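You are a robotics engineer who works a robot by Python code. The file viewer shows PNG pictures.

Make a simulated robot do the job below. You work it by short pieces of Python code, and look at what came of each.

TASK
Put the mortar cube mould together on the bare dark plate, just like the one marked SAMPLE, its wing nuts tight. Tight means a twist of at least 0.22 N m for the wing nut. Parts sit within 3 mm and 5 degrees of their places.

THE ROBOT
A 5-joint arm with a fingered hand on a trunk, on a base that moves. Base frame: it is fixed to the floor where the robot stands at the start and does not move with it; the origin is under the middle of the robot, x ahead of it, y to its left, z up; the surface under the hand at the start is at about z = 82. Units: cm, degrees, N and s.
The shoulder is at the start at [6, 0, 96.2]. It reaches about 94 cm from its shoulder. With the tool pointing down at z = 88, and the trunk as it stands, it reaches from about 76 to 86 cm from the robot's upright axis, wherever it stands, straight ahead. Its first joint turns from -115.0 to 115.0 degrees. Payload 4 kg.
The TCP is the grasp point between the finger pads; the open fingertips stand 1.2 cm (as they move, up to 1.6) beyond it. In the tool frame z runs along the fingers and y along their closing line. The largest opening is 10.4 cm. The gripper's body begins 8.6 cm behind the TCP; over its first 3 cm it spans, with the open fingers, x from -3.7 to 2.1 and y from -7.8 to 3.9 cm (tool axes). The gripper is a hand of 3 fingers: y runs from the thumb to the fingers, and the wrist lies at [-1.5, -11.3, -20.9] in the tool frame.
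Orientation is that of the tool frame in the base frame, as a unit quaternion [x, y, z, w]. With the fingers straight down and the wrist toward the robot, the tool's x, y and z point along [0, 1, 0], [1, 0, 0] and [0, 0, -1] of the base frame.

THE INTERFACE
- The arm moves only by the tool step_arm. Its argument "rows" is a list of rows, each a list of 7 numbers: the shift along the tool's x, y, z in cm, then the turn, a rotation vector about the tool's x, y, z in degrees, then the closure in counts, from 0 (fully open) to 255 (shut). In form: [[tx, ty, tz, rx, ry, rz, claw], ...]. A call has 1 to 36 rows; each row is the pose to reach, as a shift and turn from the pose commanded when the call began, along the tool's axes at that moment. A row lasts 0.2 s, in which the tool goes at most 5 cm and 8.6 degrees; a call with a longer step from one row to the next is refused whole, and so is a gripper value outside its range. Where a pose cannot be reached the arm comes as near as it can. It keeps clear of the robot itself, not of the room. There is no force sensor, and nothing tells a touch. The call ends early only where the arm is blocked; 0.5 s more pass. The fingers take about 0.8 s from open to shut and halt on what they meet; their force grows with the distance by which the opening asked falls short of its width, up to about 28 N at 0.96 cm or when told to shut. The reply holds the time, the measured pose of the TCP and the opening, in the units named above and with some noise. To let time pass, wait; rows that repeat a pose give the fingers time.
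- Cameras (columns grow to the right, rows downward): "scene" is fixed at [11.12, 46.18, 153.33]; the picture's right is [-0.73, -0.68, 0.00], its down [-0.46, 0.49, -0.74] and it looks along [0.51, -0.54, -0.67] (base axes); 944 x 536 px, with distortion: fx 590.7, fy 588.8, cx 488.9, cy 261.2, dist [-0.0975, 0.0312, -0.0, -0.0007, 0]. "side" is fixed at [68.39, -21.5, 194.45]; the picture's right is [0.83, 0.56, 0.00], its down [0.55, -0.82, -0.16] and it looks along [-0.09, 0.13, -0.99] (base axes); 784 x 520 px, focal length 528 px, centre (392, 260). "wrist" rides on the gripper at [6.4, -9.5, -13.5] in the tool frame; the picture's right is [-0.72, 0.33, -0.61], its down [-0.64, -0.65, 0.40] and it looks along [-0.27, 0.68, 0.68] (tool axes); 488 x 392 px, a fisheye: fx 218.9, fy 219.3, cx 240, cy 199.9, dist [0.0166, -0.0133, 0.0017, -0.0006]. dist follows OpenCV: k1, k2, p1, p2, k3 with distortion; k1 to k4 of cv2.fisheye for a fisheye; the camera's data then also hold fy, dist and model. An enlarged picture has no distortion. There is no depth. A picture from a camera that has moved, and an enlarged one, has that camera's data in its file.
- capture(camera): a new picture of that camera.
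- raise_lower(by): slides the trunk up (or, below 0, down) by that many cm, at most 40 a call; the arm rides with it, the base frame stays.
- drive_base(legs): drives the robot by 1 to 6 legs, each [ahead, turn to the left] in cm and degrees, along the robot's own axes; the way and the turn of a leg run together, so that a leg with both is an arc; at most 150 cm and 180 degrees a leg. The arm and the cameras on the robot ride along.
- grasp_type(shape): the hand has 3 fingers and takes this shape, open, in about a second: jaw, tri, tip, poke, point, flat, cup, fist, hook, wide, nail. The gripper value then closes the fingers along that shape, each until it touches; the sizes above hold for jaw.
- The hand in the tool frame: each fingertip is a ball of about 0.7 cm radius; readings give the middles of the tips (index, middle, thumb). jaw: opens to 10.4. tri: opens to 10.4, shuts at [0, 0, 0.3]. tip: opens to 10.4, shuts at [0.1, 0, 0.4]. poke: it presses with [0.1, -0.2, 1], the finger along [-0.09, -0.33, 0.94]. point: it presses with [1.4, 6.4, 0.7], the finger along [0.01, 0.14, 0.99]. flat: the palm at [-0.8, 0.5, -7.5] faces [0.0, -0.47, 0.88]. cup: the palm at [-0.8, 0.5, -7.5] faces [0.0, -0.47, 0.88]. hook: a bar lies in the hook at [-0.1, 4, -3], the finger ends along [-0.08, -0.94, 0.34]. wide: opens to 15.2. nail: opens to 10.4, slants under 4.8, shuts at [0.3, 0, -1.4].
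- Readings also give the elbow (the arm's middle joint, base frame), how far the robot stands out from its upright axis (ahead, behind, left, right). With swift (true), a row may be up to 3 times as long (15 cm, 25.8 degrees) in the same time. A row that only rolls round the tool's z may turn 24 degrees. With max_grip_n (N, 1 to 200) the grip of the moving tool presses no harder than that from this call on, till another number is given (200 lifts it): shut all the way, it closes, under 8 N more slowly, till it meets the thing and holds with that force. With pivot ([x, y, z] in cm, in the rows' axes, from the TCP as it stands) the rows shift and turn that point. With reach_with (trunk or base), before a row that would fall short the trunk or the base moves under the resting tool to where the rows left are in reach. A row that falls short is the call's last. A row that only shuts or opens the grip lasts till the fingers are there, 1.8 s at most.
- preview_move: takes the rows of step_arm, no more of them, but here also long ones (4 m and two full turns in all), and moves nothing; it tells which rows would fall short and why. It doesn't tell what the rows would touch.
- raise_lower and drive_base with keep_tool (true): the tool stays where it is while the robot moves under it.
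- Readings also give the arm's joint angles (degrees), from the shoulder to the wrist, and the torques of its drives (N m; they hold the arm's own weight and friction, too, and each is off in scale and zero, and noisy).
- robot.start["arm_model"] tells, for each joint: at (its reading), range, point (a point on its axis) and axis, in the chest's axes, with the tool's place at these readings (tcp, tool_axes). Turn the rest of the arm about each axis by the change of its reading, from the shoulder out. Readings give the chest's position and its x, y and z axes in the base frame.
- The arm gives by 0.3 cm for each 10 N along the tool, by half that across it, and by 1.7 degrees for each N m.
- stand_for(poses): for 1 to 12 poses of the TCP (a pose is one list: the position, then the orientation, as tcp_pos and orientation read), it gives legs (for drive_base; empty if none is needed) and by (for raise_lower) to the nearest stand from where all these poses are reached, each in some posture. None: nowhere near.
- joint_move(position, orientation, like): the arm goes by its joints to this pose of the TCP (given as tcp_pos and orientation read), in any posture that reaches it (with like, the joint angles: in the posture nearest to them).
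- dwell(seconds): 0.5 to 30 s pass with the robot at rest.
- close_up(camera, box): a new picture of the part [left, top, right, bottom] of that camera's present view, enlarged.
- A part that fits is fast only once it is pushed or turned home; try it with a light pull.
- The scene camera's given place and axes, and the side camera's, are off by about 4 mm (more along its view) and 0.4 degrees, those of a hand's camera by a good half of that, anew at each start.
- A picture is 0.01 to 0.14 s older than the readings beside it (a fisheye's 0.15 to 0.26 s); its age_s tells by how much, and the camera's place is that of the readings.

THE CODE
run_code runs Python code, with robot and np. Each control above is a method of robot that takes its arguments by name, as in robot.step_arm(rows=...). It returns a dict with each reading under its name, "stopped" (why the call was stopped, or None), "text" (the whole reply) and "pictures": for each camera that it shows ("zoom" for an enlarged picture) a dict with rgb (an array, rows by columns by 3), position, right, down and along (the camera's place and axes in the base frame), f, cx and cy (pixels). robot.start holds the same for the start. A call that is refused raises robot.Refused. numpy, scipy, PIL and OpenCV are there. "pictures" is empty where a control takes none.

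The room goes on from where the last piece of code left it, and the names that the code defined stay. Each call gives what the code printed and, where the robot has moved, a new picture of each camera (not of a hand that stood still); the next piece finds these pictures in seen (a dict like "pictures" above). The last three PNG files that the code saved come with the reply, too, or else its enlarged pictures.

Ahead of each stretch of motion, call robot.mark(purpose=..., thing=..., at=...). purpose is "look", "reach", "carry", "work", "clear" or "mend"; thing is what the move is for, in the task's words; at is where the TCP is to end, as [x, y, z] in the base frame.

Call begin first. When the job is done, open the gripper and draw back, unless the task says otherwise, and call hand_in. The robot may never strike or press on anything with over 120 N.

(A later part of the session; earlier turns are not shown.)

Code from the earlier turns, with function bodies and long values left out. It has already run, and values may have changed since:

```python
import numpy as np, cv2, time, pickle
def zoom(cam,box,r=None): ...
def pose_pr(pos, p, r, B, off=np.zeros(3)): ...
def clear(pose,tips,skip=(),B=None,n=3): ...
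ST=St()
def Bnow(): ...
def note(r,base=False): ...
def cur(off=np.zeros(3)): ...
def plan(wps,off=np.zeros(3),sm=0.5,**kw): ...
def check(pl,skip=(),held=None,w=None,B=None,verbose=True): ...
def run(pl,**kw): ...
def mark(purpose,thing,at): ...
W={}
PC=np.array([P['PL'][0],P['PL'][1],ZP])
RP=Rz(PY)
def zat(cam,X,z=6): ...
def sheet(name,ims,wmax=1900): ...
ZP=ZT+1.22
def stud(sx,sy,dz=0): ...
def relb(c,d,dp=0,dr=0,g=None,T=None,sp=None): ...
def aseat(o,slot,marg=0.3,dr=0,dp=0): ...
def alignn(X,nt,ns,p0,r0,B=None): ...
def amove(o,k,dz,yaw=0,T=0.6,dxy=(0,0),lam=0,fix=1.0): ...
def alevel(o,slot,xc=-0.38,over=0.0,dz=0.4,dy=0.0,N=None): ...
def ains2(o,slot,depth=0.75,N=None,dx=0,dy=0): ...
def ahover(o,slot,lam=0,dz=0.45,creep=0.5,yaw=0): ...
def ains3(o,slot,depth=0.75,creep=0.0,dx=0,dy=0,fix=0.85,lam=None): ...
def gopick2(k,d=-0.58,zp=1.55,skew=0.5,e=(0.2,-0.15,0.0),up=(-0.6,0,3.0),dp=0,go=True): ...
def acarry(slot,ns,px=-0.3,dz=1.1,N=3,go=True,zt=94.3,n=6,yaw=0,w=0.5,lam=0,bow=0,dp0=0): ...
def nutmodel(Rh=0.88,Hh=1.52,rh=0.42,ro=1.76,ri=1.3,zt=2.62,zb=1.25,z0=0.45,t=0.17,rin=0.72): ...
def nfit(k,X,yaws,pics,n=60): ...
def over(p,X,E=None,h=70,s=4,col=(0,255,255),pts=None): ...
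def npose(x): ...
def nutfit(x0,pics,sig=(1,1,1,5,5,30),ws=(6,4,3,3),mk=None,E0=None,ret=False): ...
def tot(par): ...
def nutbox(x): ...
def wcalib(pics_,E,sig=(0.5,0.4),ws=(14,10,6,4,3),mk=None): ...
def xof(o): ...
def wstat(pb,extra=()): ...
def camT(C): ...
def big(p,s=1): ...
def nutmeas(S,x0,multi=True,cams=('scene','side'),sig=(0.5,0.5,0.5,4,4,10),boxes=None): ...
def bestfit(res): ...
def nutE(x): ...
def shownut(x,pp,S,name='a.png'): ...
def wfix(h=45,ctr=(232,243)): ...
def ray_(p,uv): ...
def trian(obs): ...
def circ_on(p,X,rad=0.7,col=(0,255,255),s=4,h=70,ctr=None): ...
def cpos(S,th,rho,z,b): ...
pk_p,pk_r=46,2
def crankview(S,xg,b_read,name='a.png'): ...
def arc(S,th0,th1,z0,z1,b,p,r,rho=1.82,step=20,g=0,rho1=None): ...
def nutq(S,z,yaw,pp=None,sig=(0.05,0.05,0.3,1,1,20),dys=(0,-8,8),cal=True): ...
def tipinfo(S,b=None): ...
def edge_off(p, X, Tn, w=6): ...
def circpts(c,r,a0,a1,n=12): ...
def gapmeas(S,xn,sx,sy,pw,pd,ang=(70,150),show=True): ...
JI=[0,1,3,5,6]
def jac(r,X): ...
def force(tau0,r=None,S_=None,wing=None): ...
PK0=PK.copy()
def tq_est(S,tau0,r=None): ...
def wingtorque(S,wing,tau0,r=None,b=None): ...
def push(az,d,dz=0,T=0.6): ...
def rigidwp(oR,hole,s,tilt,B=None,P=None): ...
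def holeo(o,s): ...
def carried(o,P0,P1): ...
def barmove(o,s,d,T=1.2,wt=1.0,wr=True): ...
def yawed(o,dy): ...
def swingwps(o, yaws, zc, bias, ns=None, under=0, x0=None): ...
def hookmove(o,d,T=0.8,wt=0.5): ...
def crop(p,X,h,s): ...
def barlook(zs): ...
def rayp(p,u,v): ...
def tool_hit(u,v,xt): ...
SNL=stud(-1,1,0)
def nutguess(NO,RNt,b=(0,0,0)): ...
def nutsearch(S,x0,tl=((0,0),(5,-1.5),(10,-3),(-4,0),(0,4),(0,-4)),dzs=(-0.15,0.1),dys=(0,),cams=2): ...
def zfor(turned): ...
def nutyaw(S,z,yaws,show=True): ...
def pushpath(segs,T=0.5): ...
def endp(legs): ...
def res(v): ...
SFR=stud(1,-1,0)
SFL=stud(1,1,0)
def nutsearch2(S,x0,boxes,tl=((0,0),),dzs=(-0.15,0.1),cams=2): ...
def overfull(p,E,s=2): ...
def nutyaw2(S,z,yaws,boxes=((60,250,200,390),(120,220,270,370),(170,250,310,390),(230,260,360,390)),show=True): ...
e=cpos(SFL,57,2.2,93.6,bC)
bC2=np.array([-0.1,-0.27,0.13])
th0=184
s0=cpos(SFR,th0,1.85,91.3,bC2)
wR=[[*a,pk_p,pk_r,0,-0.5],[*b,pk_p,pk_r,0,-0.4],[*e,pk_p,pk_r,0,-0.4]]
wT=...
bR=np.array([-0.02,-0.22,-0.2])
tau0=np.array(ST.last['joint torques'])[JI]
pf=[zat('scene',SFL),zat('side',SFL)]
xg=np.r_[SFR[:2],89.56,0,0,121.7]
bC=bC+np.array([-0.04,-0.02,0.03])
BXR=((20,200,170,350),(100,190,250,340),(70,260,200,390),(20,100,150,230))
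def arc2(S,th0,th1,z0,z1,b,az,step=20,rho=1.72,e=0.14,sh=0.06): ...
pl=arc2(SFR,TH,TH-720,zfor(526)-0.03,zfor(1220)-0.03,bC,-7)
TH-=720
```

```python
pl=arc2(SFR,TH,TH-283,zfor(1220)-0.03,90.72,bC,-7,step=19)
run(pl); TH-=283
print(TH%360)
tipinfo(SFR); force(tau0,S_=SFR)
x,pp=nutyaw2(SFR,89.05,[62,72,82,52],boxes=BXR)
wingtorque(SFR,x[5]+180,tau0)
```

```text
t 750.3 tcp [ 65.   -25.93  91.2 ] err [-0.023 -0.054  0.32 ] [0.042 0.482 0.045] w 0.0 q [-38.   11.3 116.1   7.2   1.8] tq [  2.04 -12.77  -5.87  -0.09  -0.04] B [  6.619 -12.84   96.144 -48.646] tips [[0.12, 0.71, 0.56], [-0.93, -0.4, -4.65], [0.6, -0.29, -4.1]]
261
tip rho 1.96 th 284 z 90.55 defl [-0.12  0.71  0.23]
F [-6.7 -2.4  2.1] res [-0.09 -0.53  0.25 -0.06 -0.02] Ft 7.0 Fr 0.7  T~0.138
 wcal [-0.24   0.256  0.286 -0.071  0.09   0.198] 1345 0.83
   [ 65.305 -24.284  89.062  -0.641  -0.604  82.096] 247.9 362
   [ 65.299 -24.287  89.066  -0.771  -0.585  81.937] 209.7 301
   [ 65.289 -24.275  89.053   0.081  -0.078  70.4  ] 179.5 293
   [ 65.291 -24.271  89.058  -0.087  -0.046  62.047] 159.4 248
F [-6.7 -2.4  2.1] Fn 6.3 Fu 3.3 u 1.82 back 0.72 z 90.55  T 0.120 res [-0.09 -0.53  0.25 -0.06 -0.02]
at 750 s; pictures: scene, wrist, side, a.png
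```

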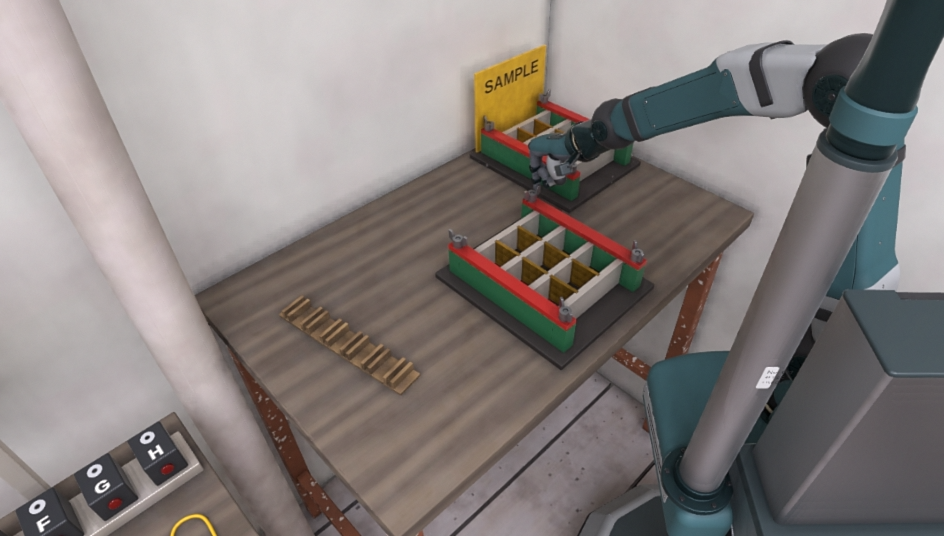

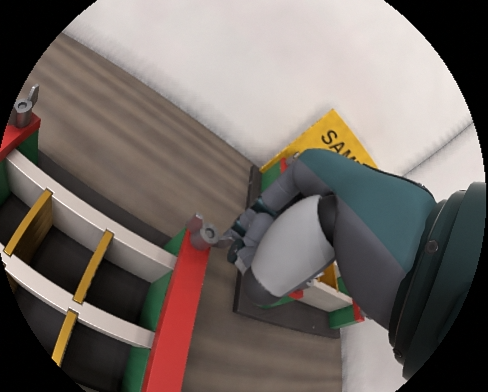

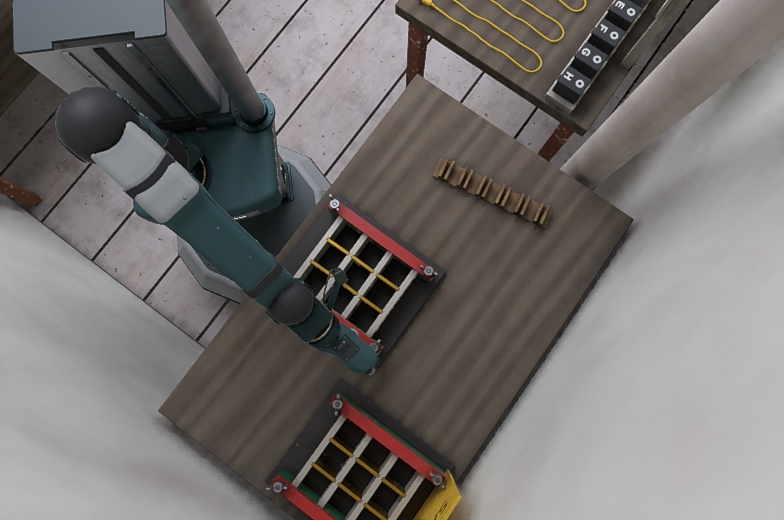

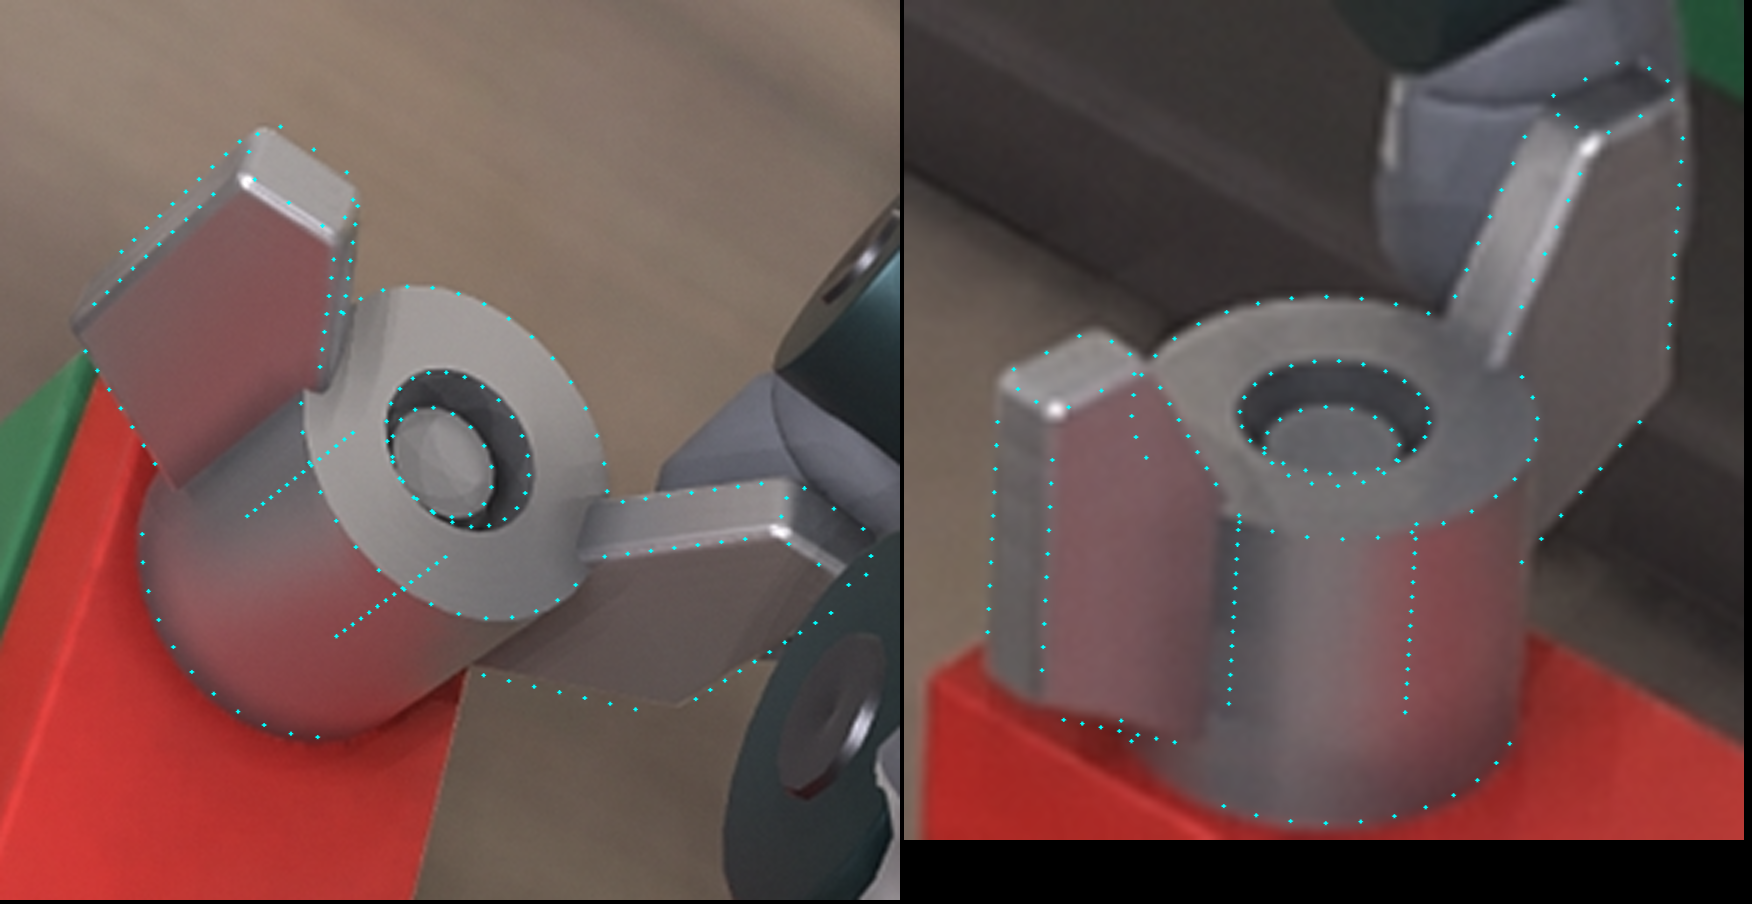

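```python
def pushroll(segs,T=0.5):
    c=cur(PK0); d=np.zeros(3); dr=0; wps=[]
    for az,dd,dz,ddr in segs:
        d=d+np.array([dd*np.cos(np.radians(az)),dd*np.sin(np.radians(az)),dz]); dr+=ddr
        wps.append(relb(c,tuple(d),dr=dr,g=0,T=T))
    pl=plan(wps,off=PK0); check(pl,skip=('sFR',)); run(pl)
pushroll([(140,0.45,0.08,-9),(140,0.45,0.07,-9)],0.5)
tipinfo(SFR)
x,pp=nutyaw2(SFR,89.04,[62,72,55,78],boxes=BXR)
wingtorque(SFR,x[5]+180,tau0)
```

```text
rows 8 joint margin 28.3 q_end [-39.809  10.301 117.348   6.356 -15.998] hand [(-0.1, 'R2', 0), (0.94, 'G2', 0), (2.22, 'WD', 0), (3.08, 'WB', 0)] held []
t 752.6 tcp [ 64.65 -25.55  91.21] err [ 0.252 -0.312  0.132] [ 0.205  0.587 -0.323] w 0.0 q [-39.6  10.4 116.6   7.4 -15.9] tq [ -2.53 -13.31  -4.93   0.85   0.22] B [  6.62  -12.843  96.147 -48.646] tips [[0.24, 0.33, 0.37], [-0.93, -0.4, -4.65], [0.6, -0.29, -4.1]]
tip rho 1.34 th 257 z 90.64 defl [0.   0.33 0.04]
 wcal [-0.224  0.303  0.327  0.073  0.029  0.301] 1363 0.87
   [ 65.304 -24.277  89.055   0.036  -0.808  56.32 ] 182.7 293
   [ 65.305 -24.277  89.055   0.047  -0.805  56.377] 182.0 293
   [ 65.294 -24.274  89.042   0.11   -0.178  67.362] 150.8 244
   [ 65.302 -24.272  89.039   0.212  -0.318  67.992] 147.8 243
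F [-11.5   6.2   4.7] Fn 13.0 Fu 1.3 u 1.25 back 0.46 z 90.64  T 0.165 res [-0.33  0.02 -0.02 -0.   -0.05]
at 753 s; pictures: scene, wrist, side, a.png
```

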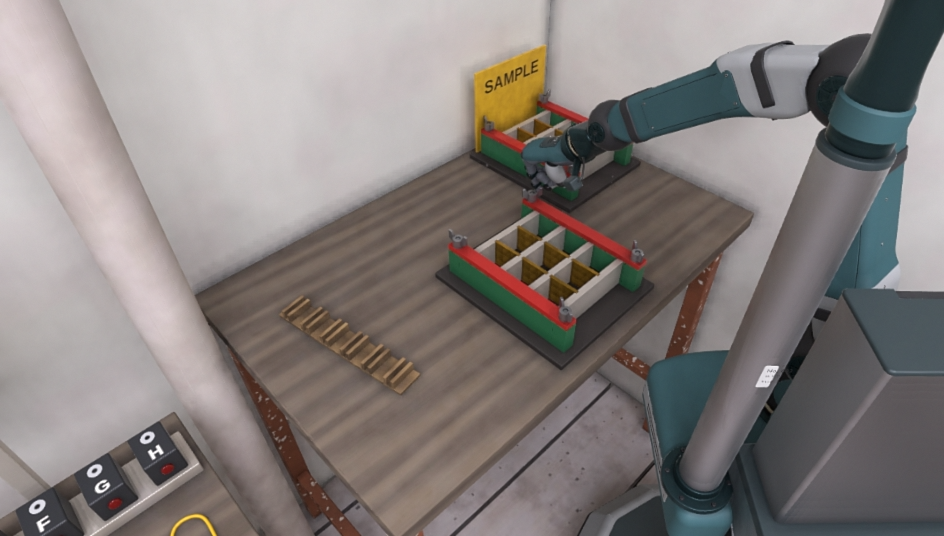

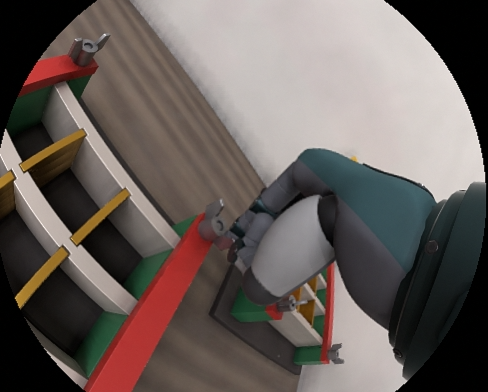

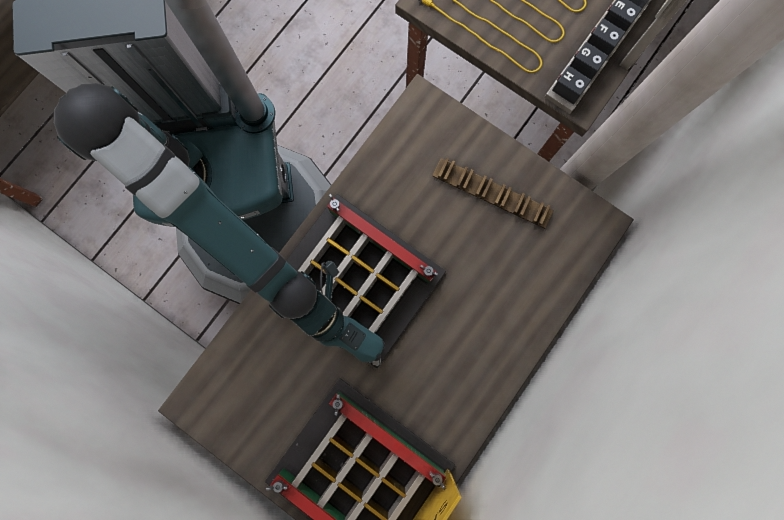

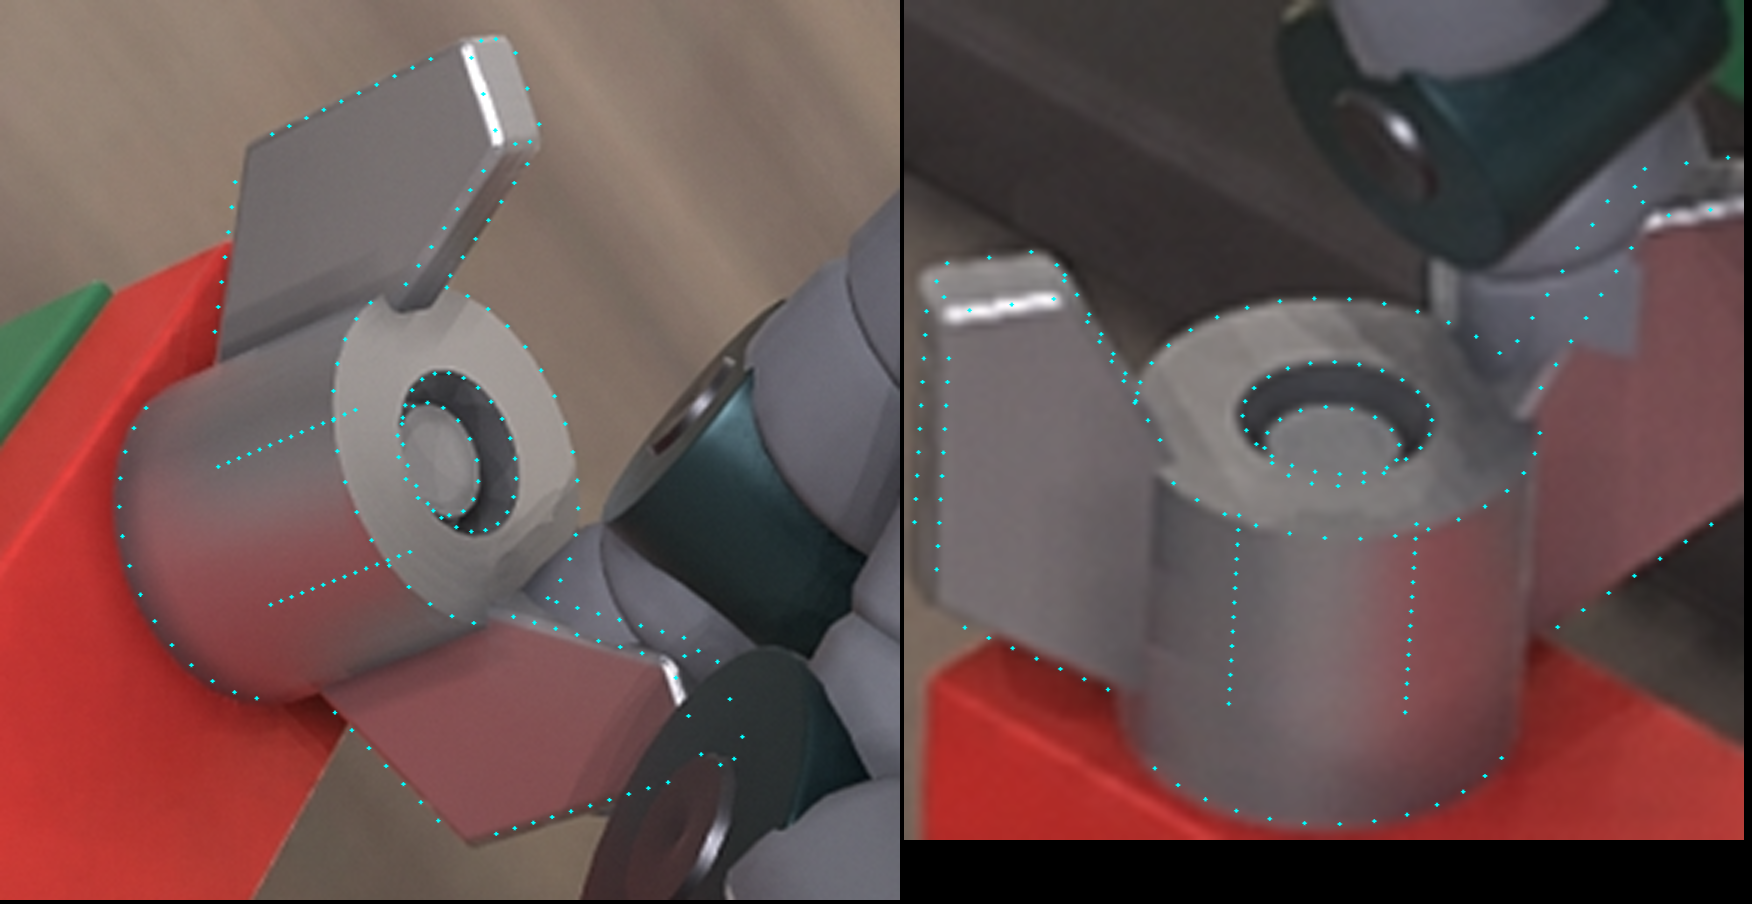

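```python
pushroll([(158,0.6,0.0,-3),(144,0.6,0.0,-3)],0.45)
tipinfo(SFR)
x,pp=nutyaw2(SFR,89.03,[30,38,45,22],boxes=BXR)
wingtorque(SFR,x[5]+180,tau0)
```

```text
rows 7 joint margin 26.7 q_end [-40.714   8.675 119.417   5.913 -21.996] hand [(0.38, 'R2', 0), (1.38, 'G2', 0), (2.59, 'WD', 6), (4.29, 'WB', 0)] held []
t 754.2 tcp [ 63.89 -25.32  91.39] err [ 0.516 -0.685  0.3  ] [ 0.179  0.28  -0.674] w 0.0 q [-40.2   8.9 118.3   6.9 -21.8] tq [ -5.41 -11.69  -0.83   2.85   0.41] B [  6.625 -12.848  96.149 -48.647] tips [[0.1, 0.7, 0.48], [-0.93, -0.4, -4.65], [0.6, -0.29, -4.1]]
tip rho 1.36 th 239 z 90.78 defl [-0.14  0.7   0.15]
 wcal [-0.324  0.504  0.491  0.08   0.043  0.207] 1328 0.89
   [ 65.284 -24.292  89.056  -0.654  -0.342  43.221] 217.5 332
   [ 65.288 -24.291  89.054  -0.528  -0.46   43.388] 215.7 333
   [ 65.284 -24.26   89.053   0.282  -0.461  32.279] 165.7 283
   [ 65.305 -24.279  89.036   0.369  -0.822  30.078] 161.6 277
F [-19.5  12.7   2.9] Fn 22.7 Fu 5.5 u 1.31 back 0.38 z 90.78  T 0.306 res [-0.28  0.2  -0.1   0.02 -0.04]
at 754 s; pictures: scene, wrist, side, a.png
```

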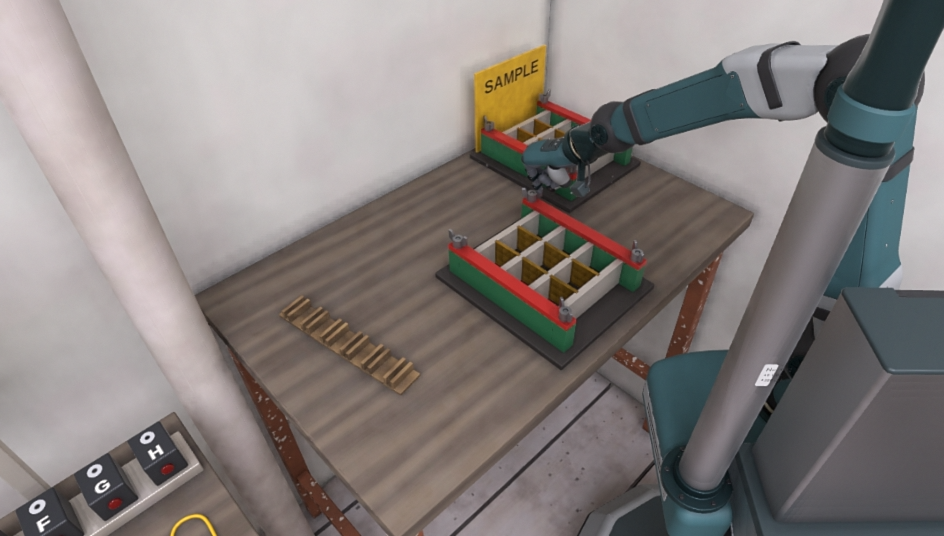

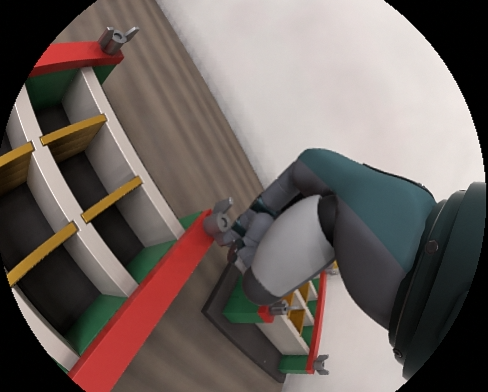

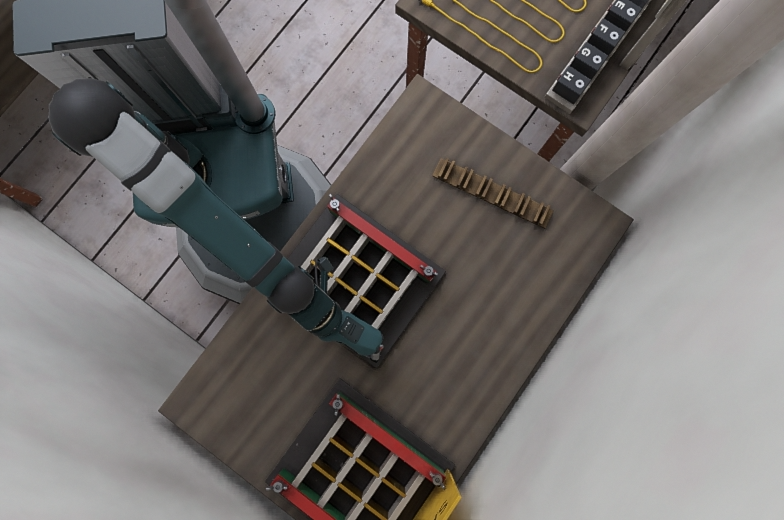

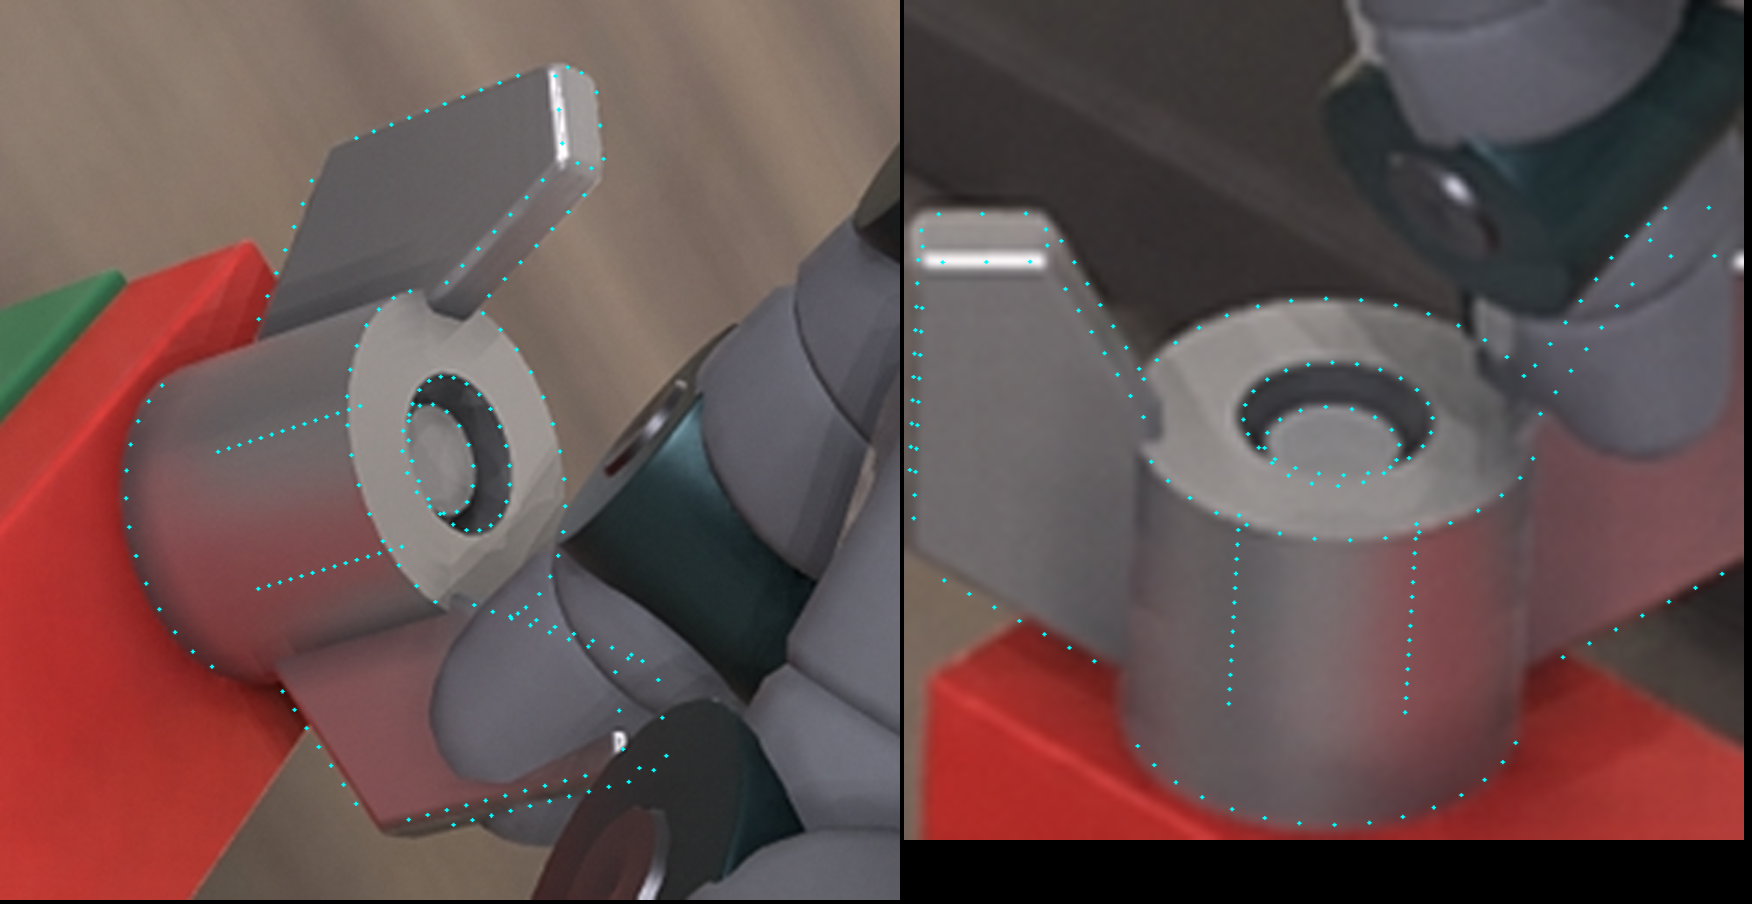

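```python
pushroll([(136,0.4,-0.05,-2),(128,0.4,-0.05,-2)],0.4)
tipinfo(SFR)
x,pp=nutyaw2(SFR,89.03,[30,36,42,22],boxes=BXR)
wingtorque(SFR,x[5]+180,tau0)
```

```text
rows 7 joint margin 25.9 q_end [-41.591   7.862 120.646   5.496 -25.991] hand [(0.44, 'R2', 5), (1.47, 'G2', 5), (2.45, 'WD', 5), (5.01, 'WB', 6)] held []
t 755.8 tcp [ 63.83 -25.06  91.5 ] err [ 0.978 -1.036  0.503] [ 0.244 -0.265 -0.786] w 0.0 q [-40.8   8.3 119.1   6.2 -25.8] tq [-10.33  -9.87   5.87   5.82   0.76] B [  6.629 -12.857  96.151 -48.649] tips [[0.1, 0.39, 0.42], [-0.93, -0.4, -4.65], [0.6, -0.29, -4.1]]
tip rho 1.42 th 221 z 90.91 defl [-0.14  0.39  0.09]
 wcal [-0.226  0.241  0.299  0.256  0.336  0.421] 1286 0.88
   [ 65.312 -24.334  89.021  -1.36    0.133  25.405] 197.1 324
   [ 65.317 -24.316  89.02   -0.626  -0.21   25.865] 196.0 321
   [ 65.314 -24.336  89.019  -1.356   0.133  25.437] 195.2 322
   [ 65.303 -24.287  89.02   -0.018  -0.028  39.276] 148.4 248
F [-31.7  23.5  -0.1] Fn 34.8 Fu 18.6 u 1.37 back 0.39 z 90.91  T 0.509 res [-0.32 -0.27  0.13 -0.03 -0.05]
at 756 s; pictures: scene, wrist, side, a.png
```

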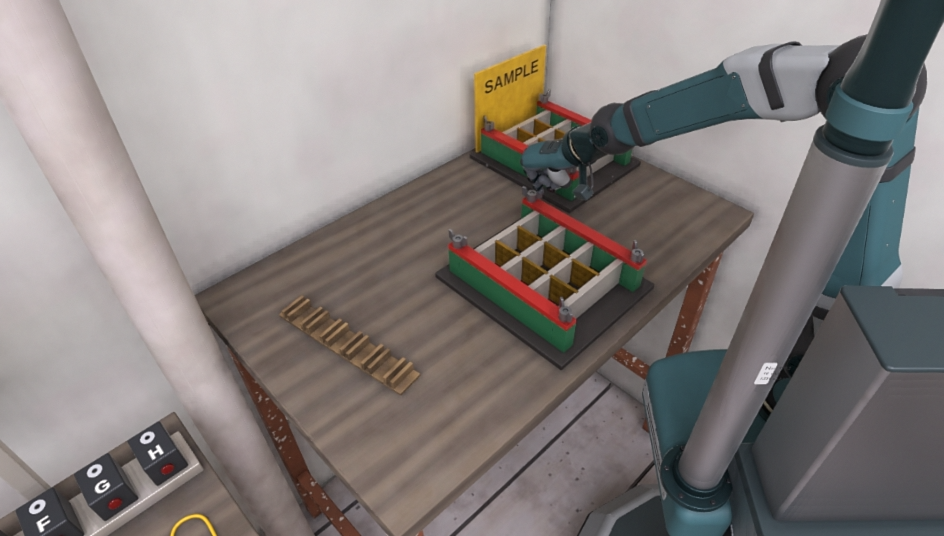

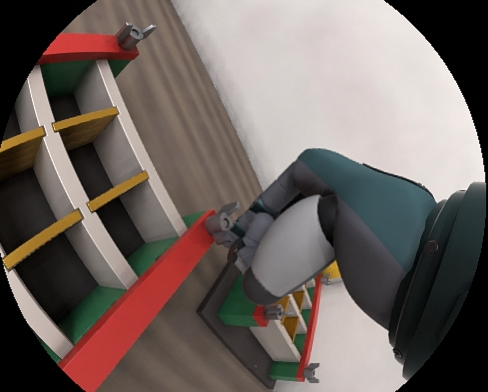

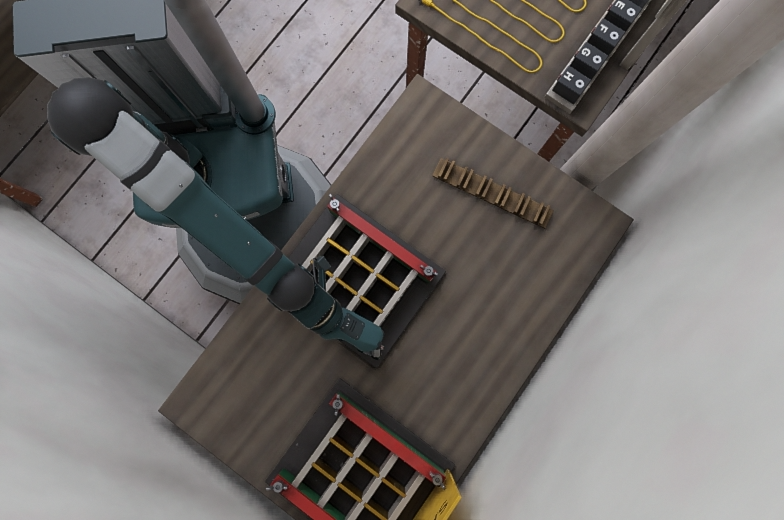

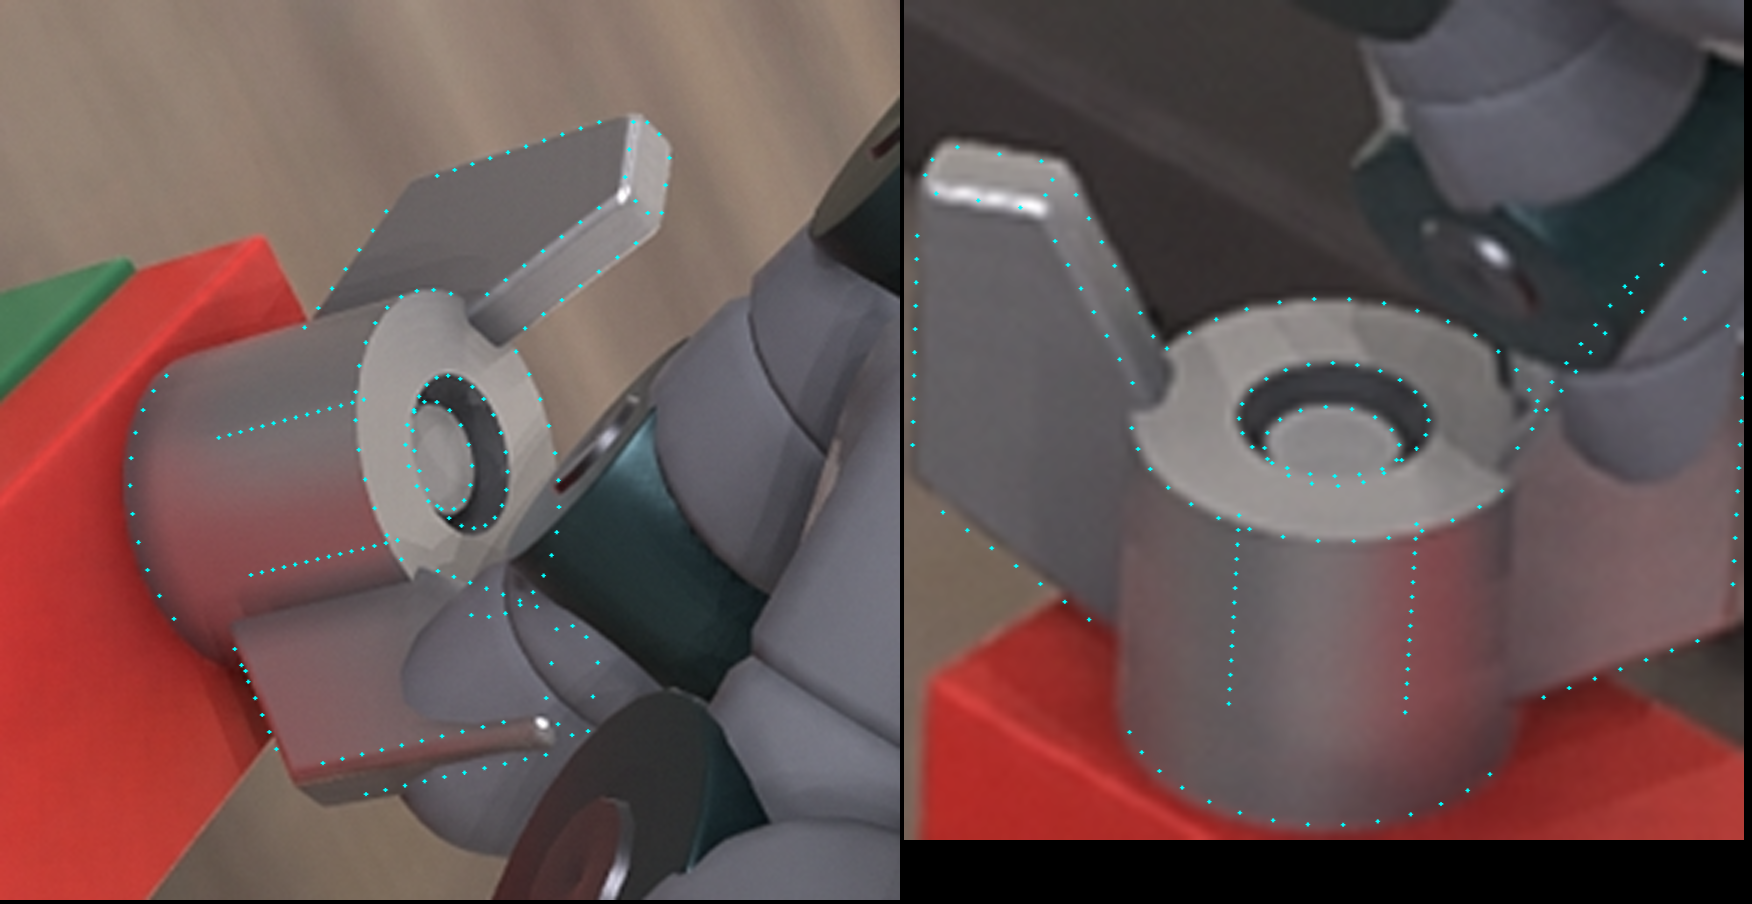

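```python
xFR=x.copy()
c=cur(PK0); d=c[:3]+bC-SFR; print('cmd tip rho %.2f th %.0f'%(np.hypot(*d[:2]),np.degrees(np.arctan2(d[1],d[0]))%360),c)
a=cpos(SFR,226,1.7,90.85,bC); b=cpos(SFR,255,2.1,91.0,bC); e=cpos(SFR,258,2.35,93.8,bC)
wR=[[*a,pk_p,-22,0,-0.6],[*b,pk_p,-18,0,-0.4],[*e,pk_p,-14,0,-0.4],[e[0]-2,e[1]-2,99,44,-8,0,1],[52,-42,104,40,0,0,1]]
pl=plan(wR,off=PK0)
for (ps_,g) in pl:
    T_=ps_[0]+ps_[1]@PK0; d2=T_+bC-SFR
    print('FR rho %.2f th %.0f  z %.2f'%(np.hypot(*d2[:2]),np.degrees(np.arctan2(d2[1],d2[0]))%360,d2[2]+SFR[2]),T_.round(1),clear(ps_,np.array(ST.last['fingertips']),skip=('sFR',),B=Bnow(),n=2))
check(pl,skip=('sFR',))
```

```text
cmd tip rho 2.59 th 178 [ 62.86  -23.895  90.61   46.    -25.983]
FR rho 2.49 th 180  z 90.78 [ 63.  -24.   90.6] [(0.88, 'R2'), (1.93, 'G2')]
FR rho 2.24 th 186  z 90.79 [ 63.2 -24.2  90.6] [(0.9, 'R2'), (1.94, 'G2')]
FR rho 1.92 th 199  z 90.81 [ 63.6 -24.6  90.7] [(0.92, 'R2'), (1.96, 'G2')]
FR rho 1.74 th 217  z 90.85 [ 64.1 -25.   90.7] [(0.94, 'R2'), (2.0, 'G2')]
FR rho 1.77 th 235  z 90.90 [ 64.4 -25.4  90.7] [(1.0, 'R2'), (2.05, 'G2')]
FR rho 1.94 th 248  z 91.11 [ 64.7 -25.8  91. ] [(1.27, 'R2'), (2.32, 'G2')]
FR rho 2.13 th 255  z 91.81 [ 64.9 -26.1  91.6] [(2.01, 'R2'), (3.05, 'G2')]
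FR rho 2.39 th 255  z 93.12 [ 64.8 -26.3  93. ] [(3.34, 'R2'), (4.39, 'G2')]
FR rho 3.09 th 249  z 95.22 [ 64.3 -26.9  95.1] [(5.52, 'R2'), (6.57, 'G2')]
FR rho 4.63 th 242  z 97.63 [ 63.3 -28.1  97.5] [(7.74, 'sm_nut1-1'), (8.19, 'R2')]
FR rho 7.09 th 237  z 99.52 [ 61.6 -30.   99.4] [(8.15, 'sm_nut1-1'), (10.7, 'R2')]
FR rho 10.19 th 236  z 100.66 [ 59.7 -32.4 100.5] [(8.87, 'sm_nut1-1'), (11.87, 'sm_bar1')]
FR rho 13.46 th 235  z 101.59 [ 57.6 -35.  101.4] [(10.43, 'sm_nut1-1'), (13.21, 'sm_bar1')]
FR rho 16.74 th 234  z 102.53 [ 55.6 -37.5 102.4] [(12.29, 'sm_nut1-1'), (15.0, 'sm_bar1')]
FR rho 19.82 th 234  z 103.40 [ 53.7 -39.9 103.2] [(14.23, 'sm_nut1-1'), (16.68, 'wallR')]
FR rho 21.77 th 233  z 103.96 [ 52.4 -41.5 103.8] [(15.02, 'wallR'), (15.66, 'sm_nut1-1')]
FR rho 22.47 th 233  z 104.16 [ 52. -42. 104.] [(14.43, 'wallR'), (16.21, 'sm_nut1-1')]
rows 17 joint margin 12.6 q_end [-15.828  -5.438 110.594  34.849   0.   ] hand [(0.46, 'R2', 0), (1.48, 'G2', 0), (2.49, 'WD', 0), (4.67, 'WB', 5), (7.27, 'sm_nut1-1', 8)] held []
at 756 s; pictures: none, as the robot has not moved
```

```python
mark('clear','mortar cube mould',[52,-42,104])
run(pl)
r=robot.grasp_type(shape='jaw'); note(r); ST.g=0
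print(r['grip_width'])
SNR=stud(-1,-1,0)
for k,S,y in (('NL',SNL,-28.6),('NR',SNR,-37.8),('FL',SFL,5.2),('FR',SFR,25.4)):
    ps=[zat('scene',S),zat('side',S)]
    r_=max([nutfit(np.r_[S[:2],89.04,0,0,y+dy],ps,sig=(0.05,0.05,0.1,1,1,8),ret=True) for dy in (-8,0,8)],key=lambda r:r[1])
    print(k,np.round(r_[0],3),round(r_[1]),r_[2],'was',y)
```

```text
t 759.7 tcp [ 51.81 -42.18 104.72] err [-0.045  0.012  0.39 ] [ 0.216  0.319 -0.052] w 0.0 q [-15.7  -5.4 109.7  36.    0. ] tq [ 0.66 -8.74 -8.23 -0.67  0.05] B [  6.627 -12.857  96.152 -48.649] tips [[0.11, 0.02, 0.29], [-0.93, -0.4, -4.65], [0.6, -0.29, -4.1]]
9.62
NL [ 42.686  -4.786  89.056  -0.581  -0.168 -28.6  ] 197 261 was -28.6
NR [ 41.926 -23.307  89.057  -0.224   0.026 -37.373] 230 291 was -37.8
FL [66.065 -5.752 89.052 -0.485 -0.136  5.186] 227 284 was 5.2
FR [ 65.306 -24.284  89.064  -0.708  -0.154  25.734] 172 262 was 25.4
at 761 s; pictures: scene, wrist, side, 2131_zoom.png, 2132_zoom.png, 2133_zoom.png
```

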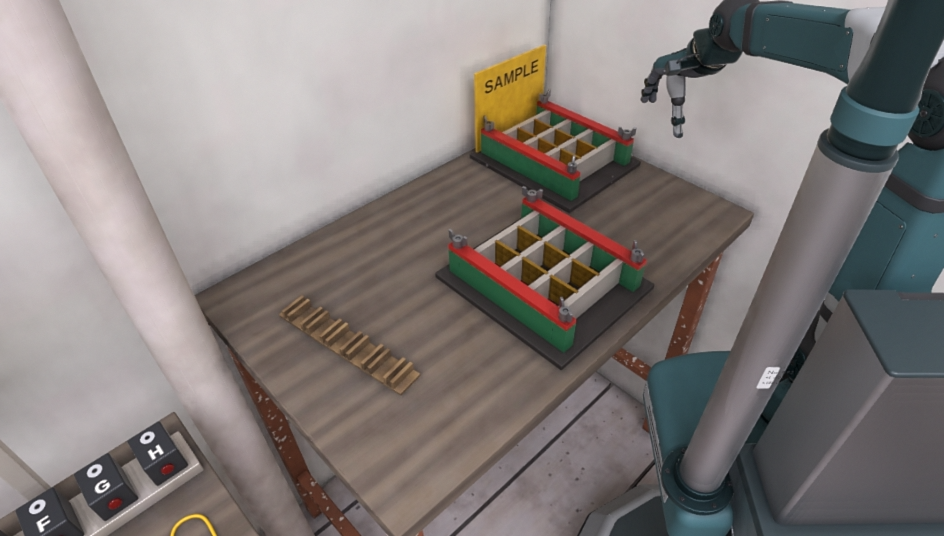

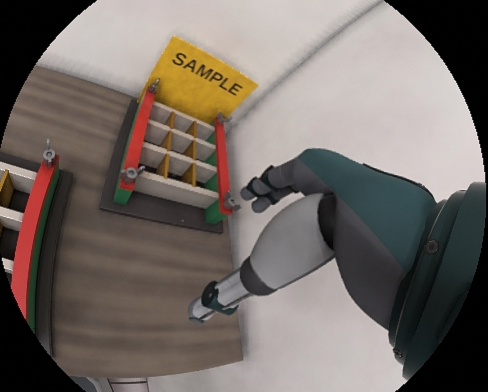

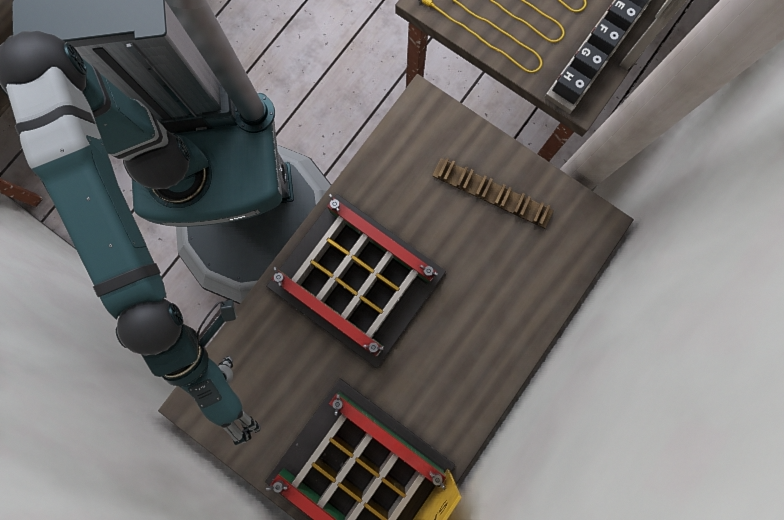

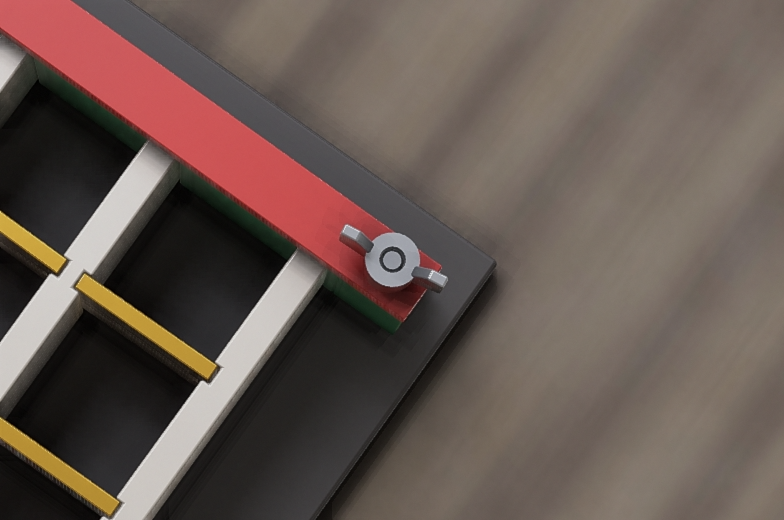

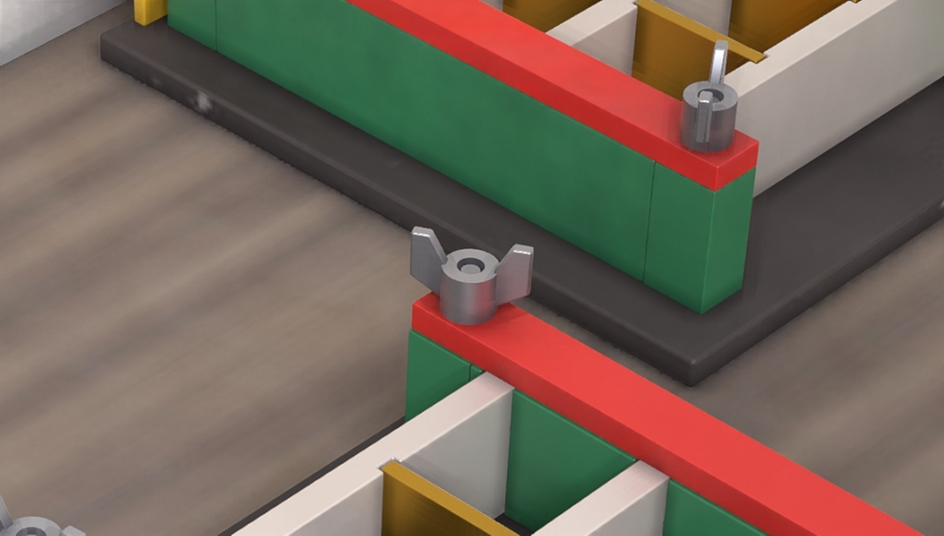

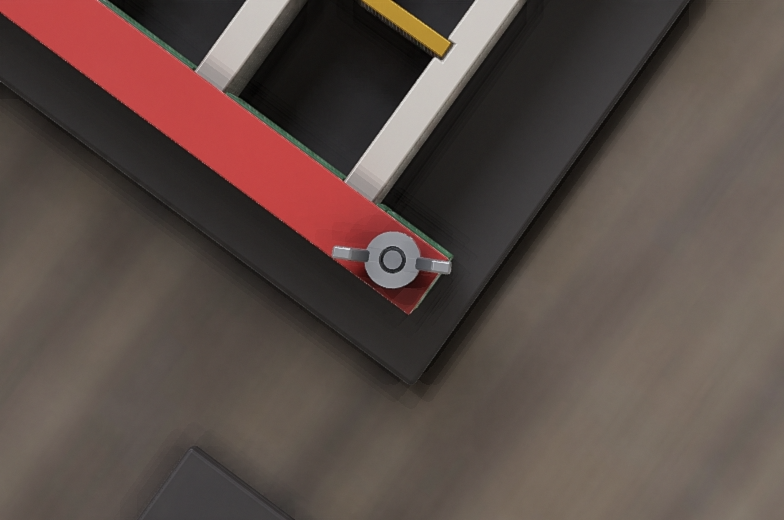

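```python
a=zoom('scene',(425,170,665,372)); b=zoom('scene',(460,70,650,220))
c_=zoom('side',(255,185,455,375)); d_=zoom('side',(255,370,470,520))
sheet('a.png',[a['rgb'],b['rgb']]); sheet('b.png',[c_['rgb'],d_['rgb']])
s0=robot.start['pictures']
n1_=robot.capture(camera='scene')['pictures']['scene']['rgb']; n2_=robot.capture(camera='side')['pictures']['side']['rgb']
sheet('c.png',[s0['scene']['rgb'],n1_,s0['side']['rgb'],n2_])
for k in ('G1','G2','WA','WB','WC','WD','R1','R2','aNL','aNR','aML','aMR','aFL','aFR'):
    p_=RP.T@(W[k][0]-np.r_[PC[:2],ZP]); Rl=RP.T@W[k][1]
    print(k,p_.round(2),'yaw %.1f'%np.degrees(np.arctan2(Rl[1,0],Rl[0,0])),'tilt %.1f'%np.degrees(np.arccos(min(1,abs(Rl[2,2])))))
```

```text
G1 [-0.1   9.39  2.43] yaw -0.0 tilt 0.0
G2 [ 0.   -9.21  2.43] yaw -0.0 tilt 0.0
WA [-9.44  0.04  2.44] yaw 90.3 tilt 0.1
WB [9.36 0.14 2.45] yaw -90.0 tilt 0.3
WC [-3.19  0.13  2.45] yaw 90.3 tilt 0.1
WD [3.06 0.09 2.45] yaw 90.3 tilt 0.1
R1 [0.05 9.28 5.46] yaw -0.3 tilt 0.0
R2 [-0.03 -9.31  5.46] yaw 0.0 tilt 0.5
aNL [-6.33  2.91  2.47] yaw 0.9 tilt 0.0
aNR [-6.3  -2.73  2.47] yaw 0.9 tilt 0.0
aML [-0.08  2.93  2.47] yaw -0.4 tilt 0.0
aMR [-0.05 -2.71  2.47] yaw -0.4 tilt 0.0
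aFL [6.2  2.94 2.47] yaw 0.5 tilt 0.0
aFR [ 6.22 -2.7   2.47] yaw 0.5 tilt 0.0
at 761 s; pictures: a.png, b.png, c.png
```

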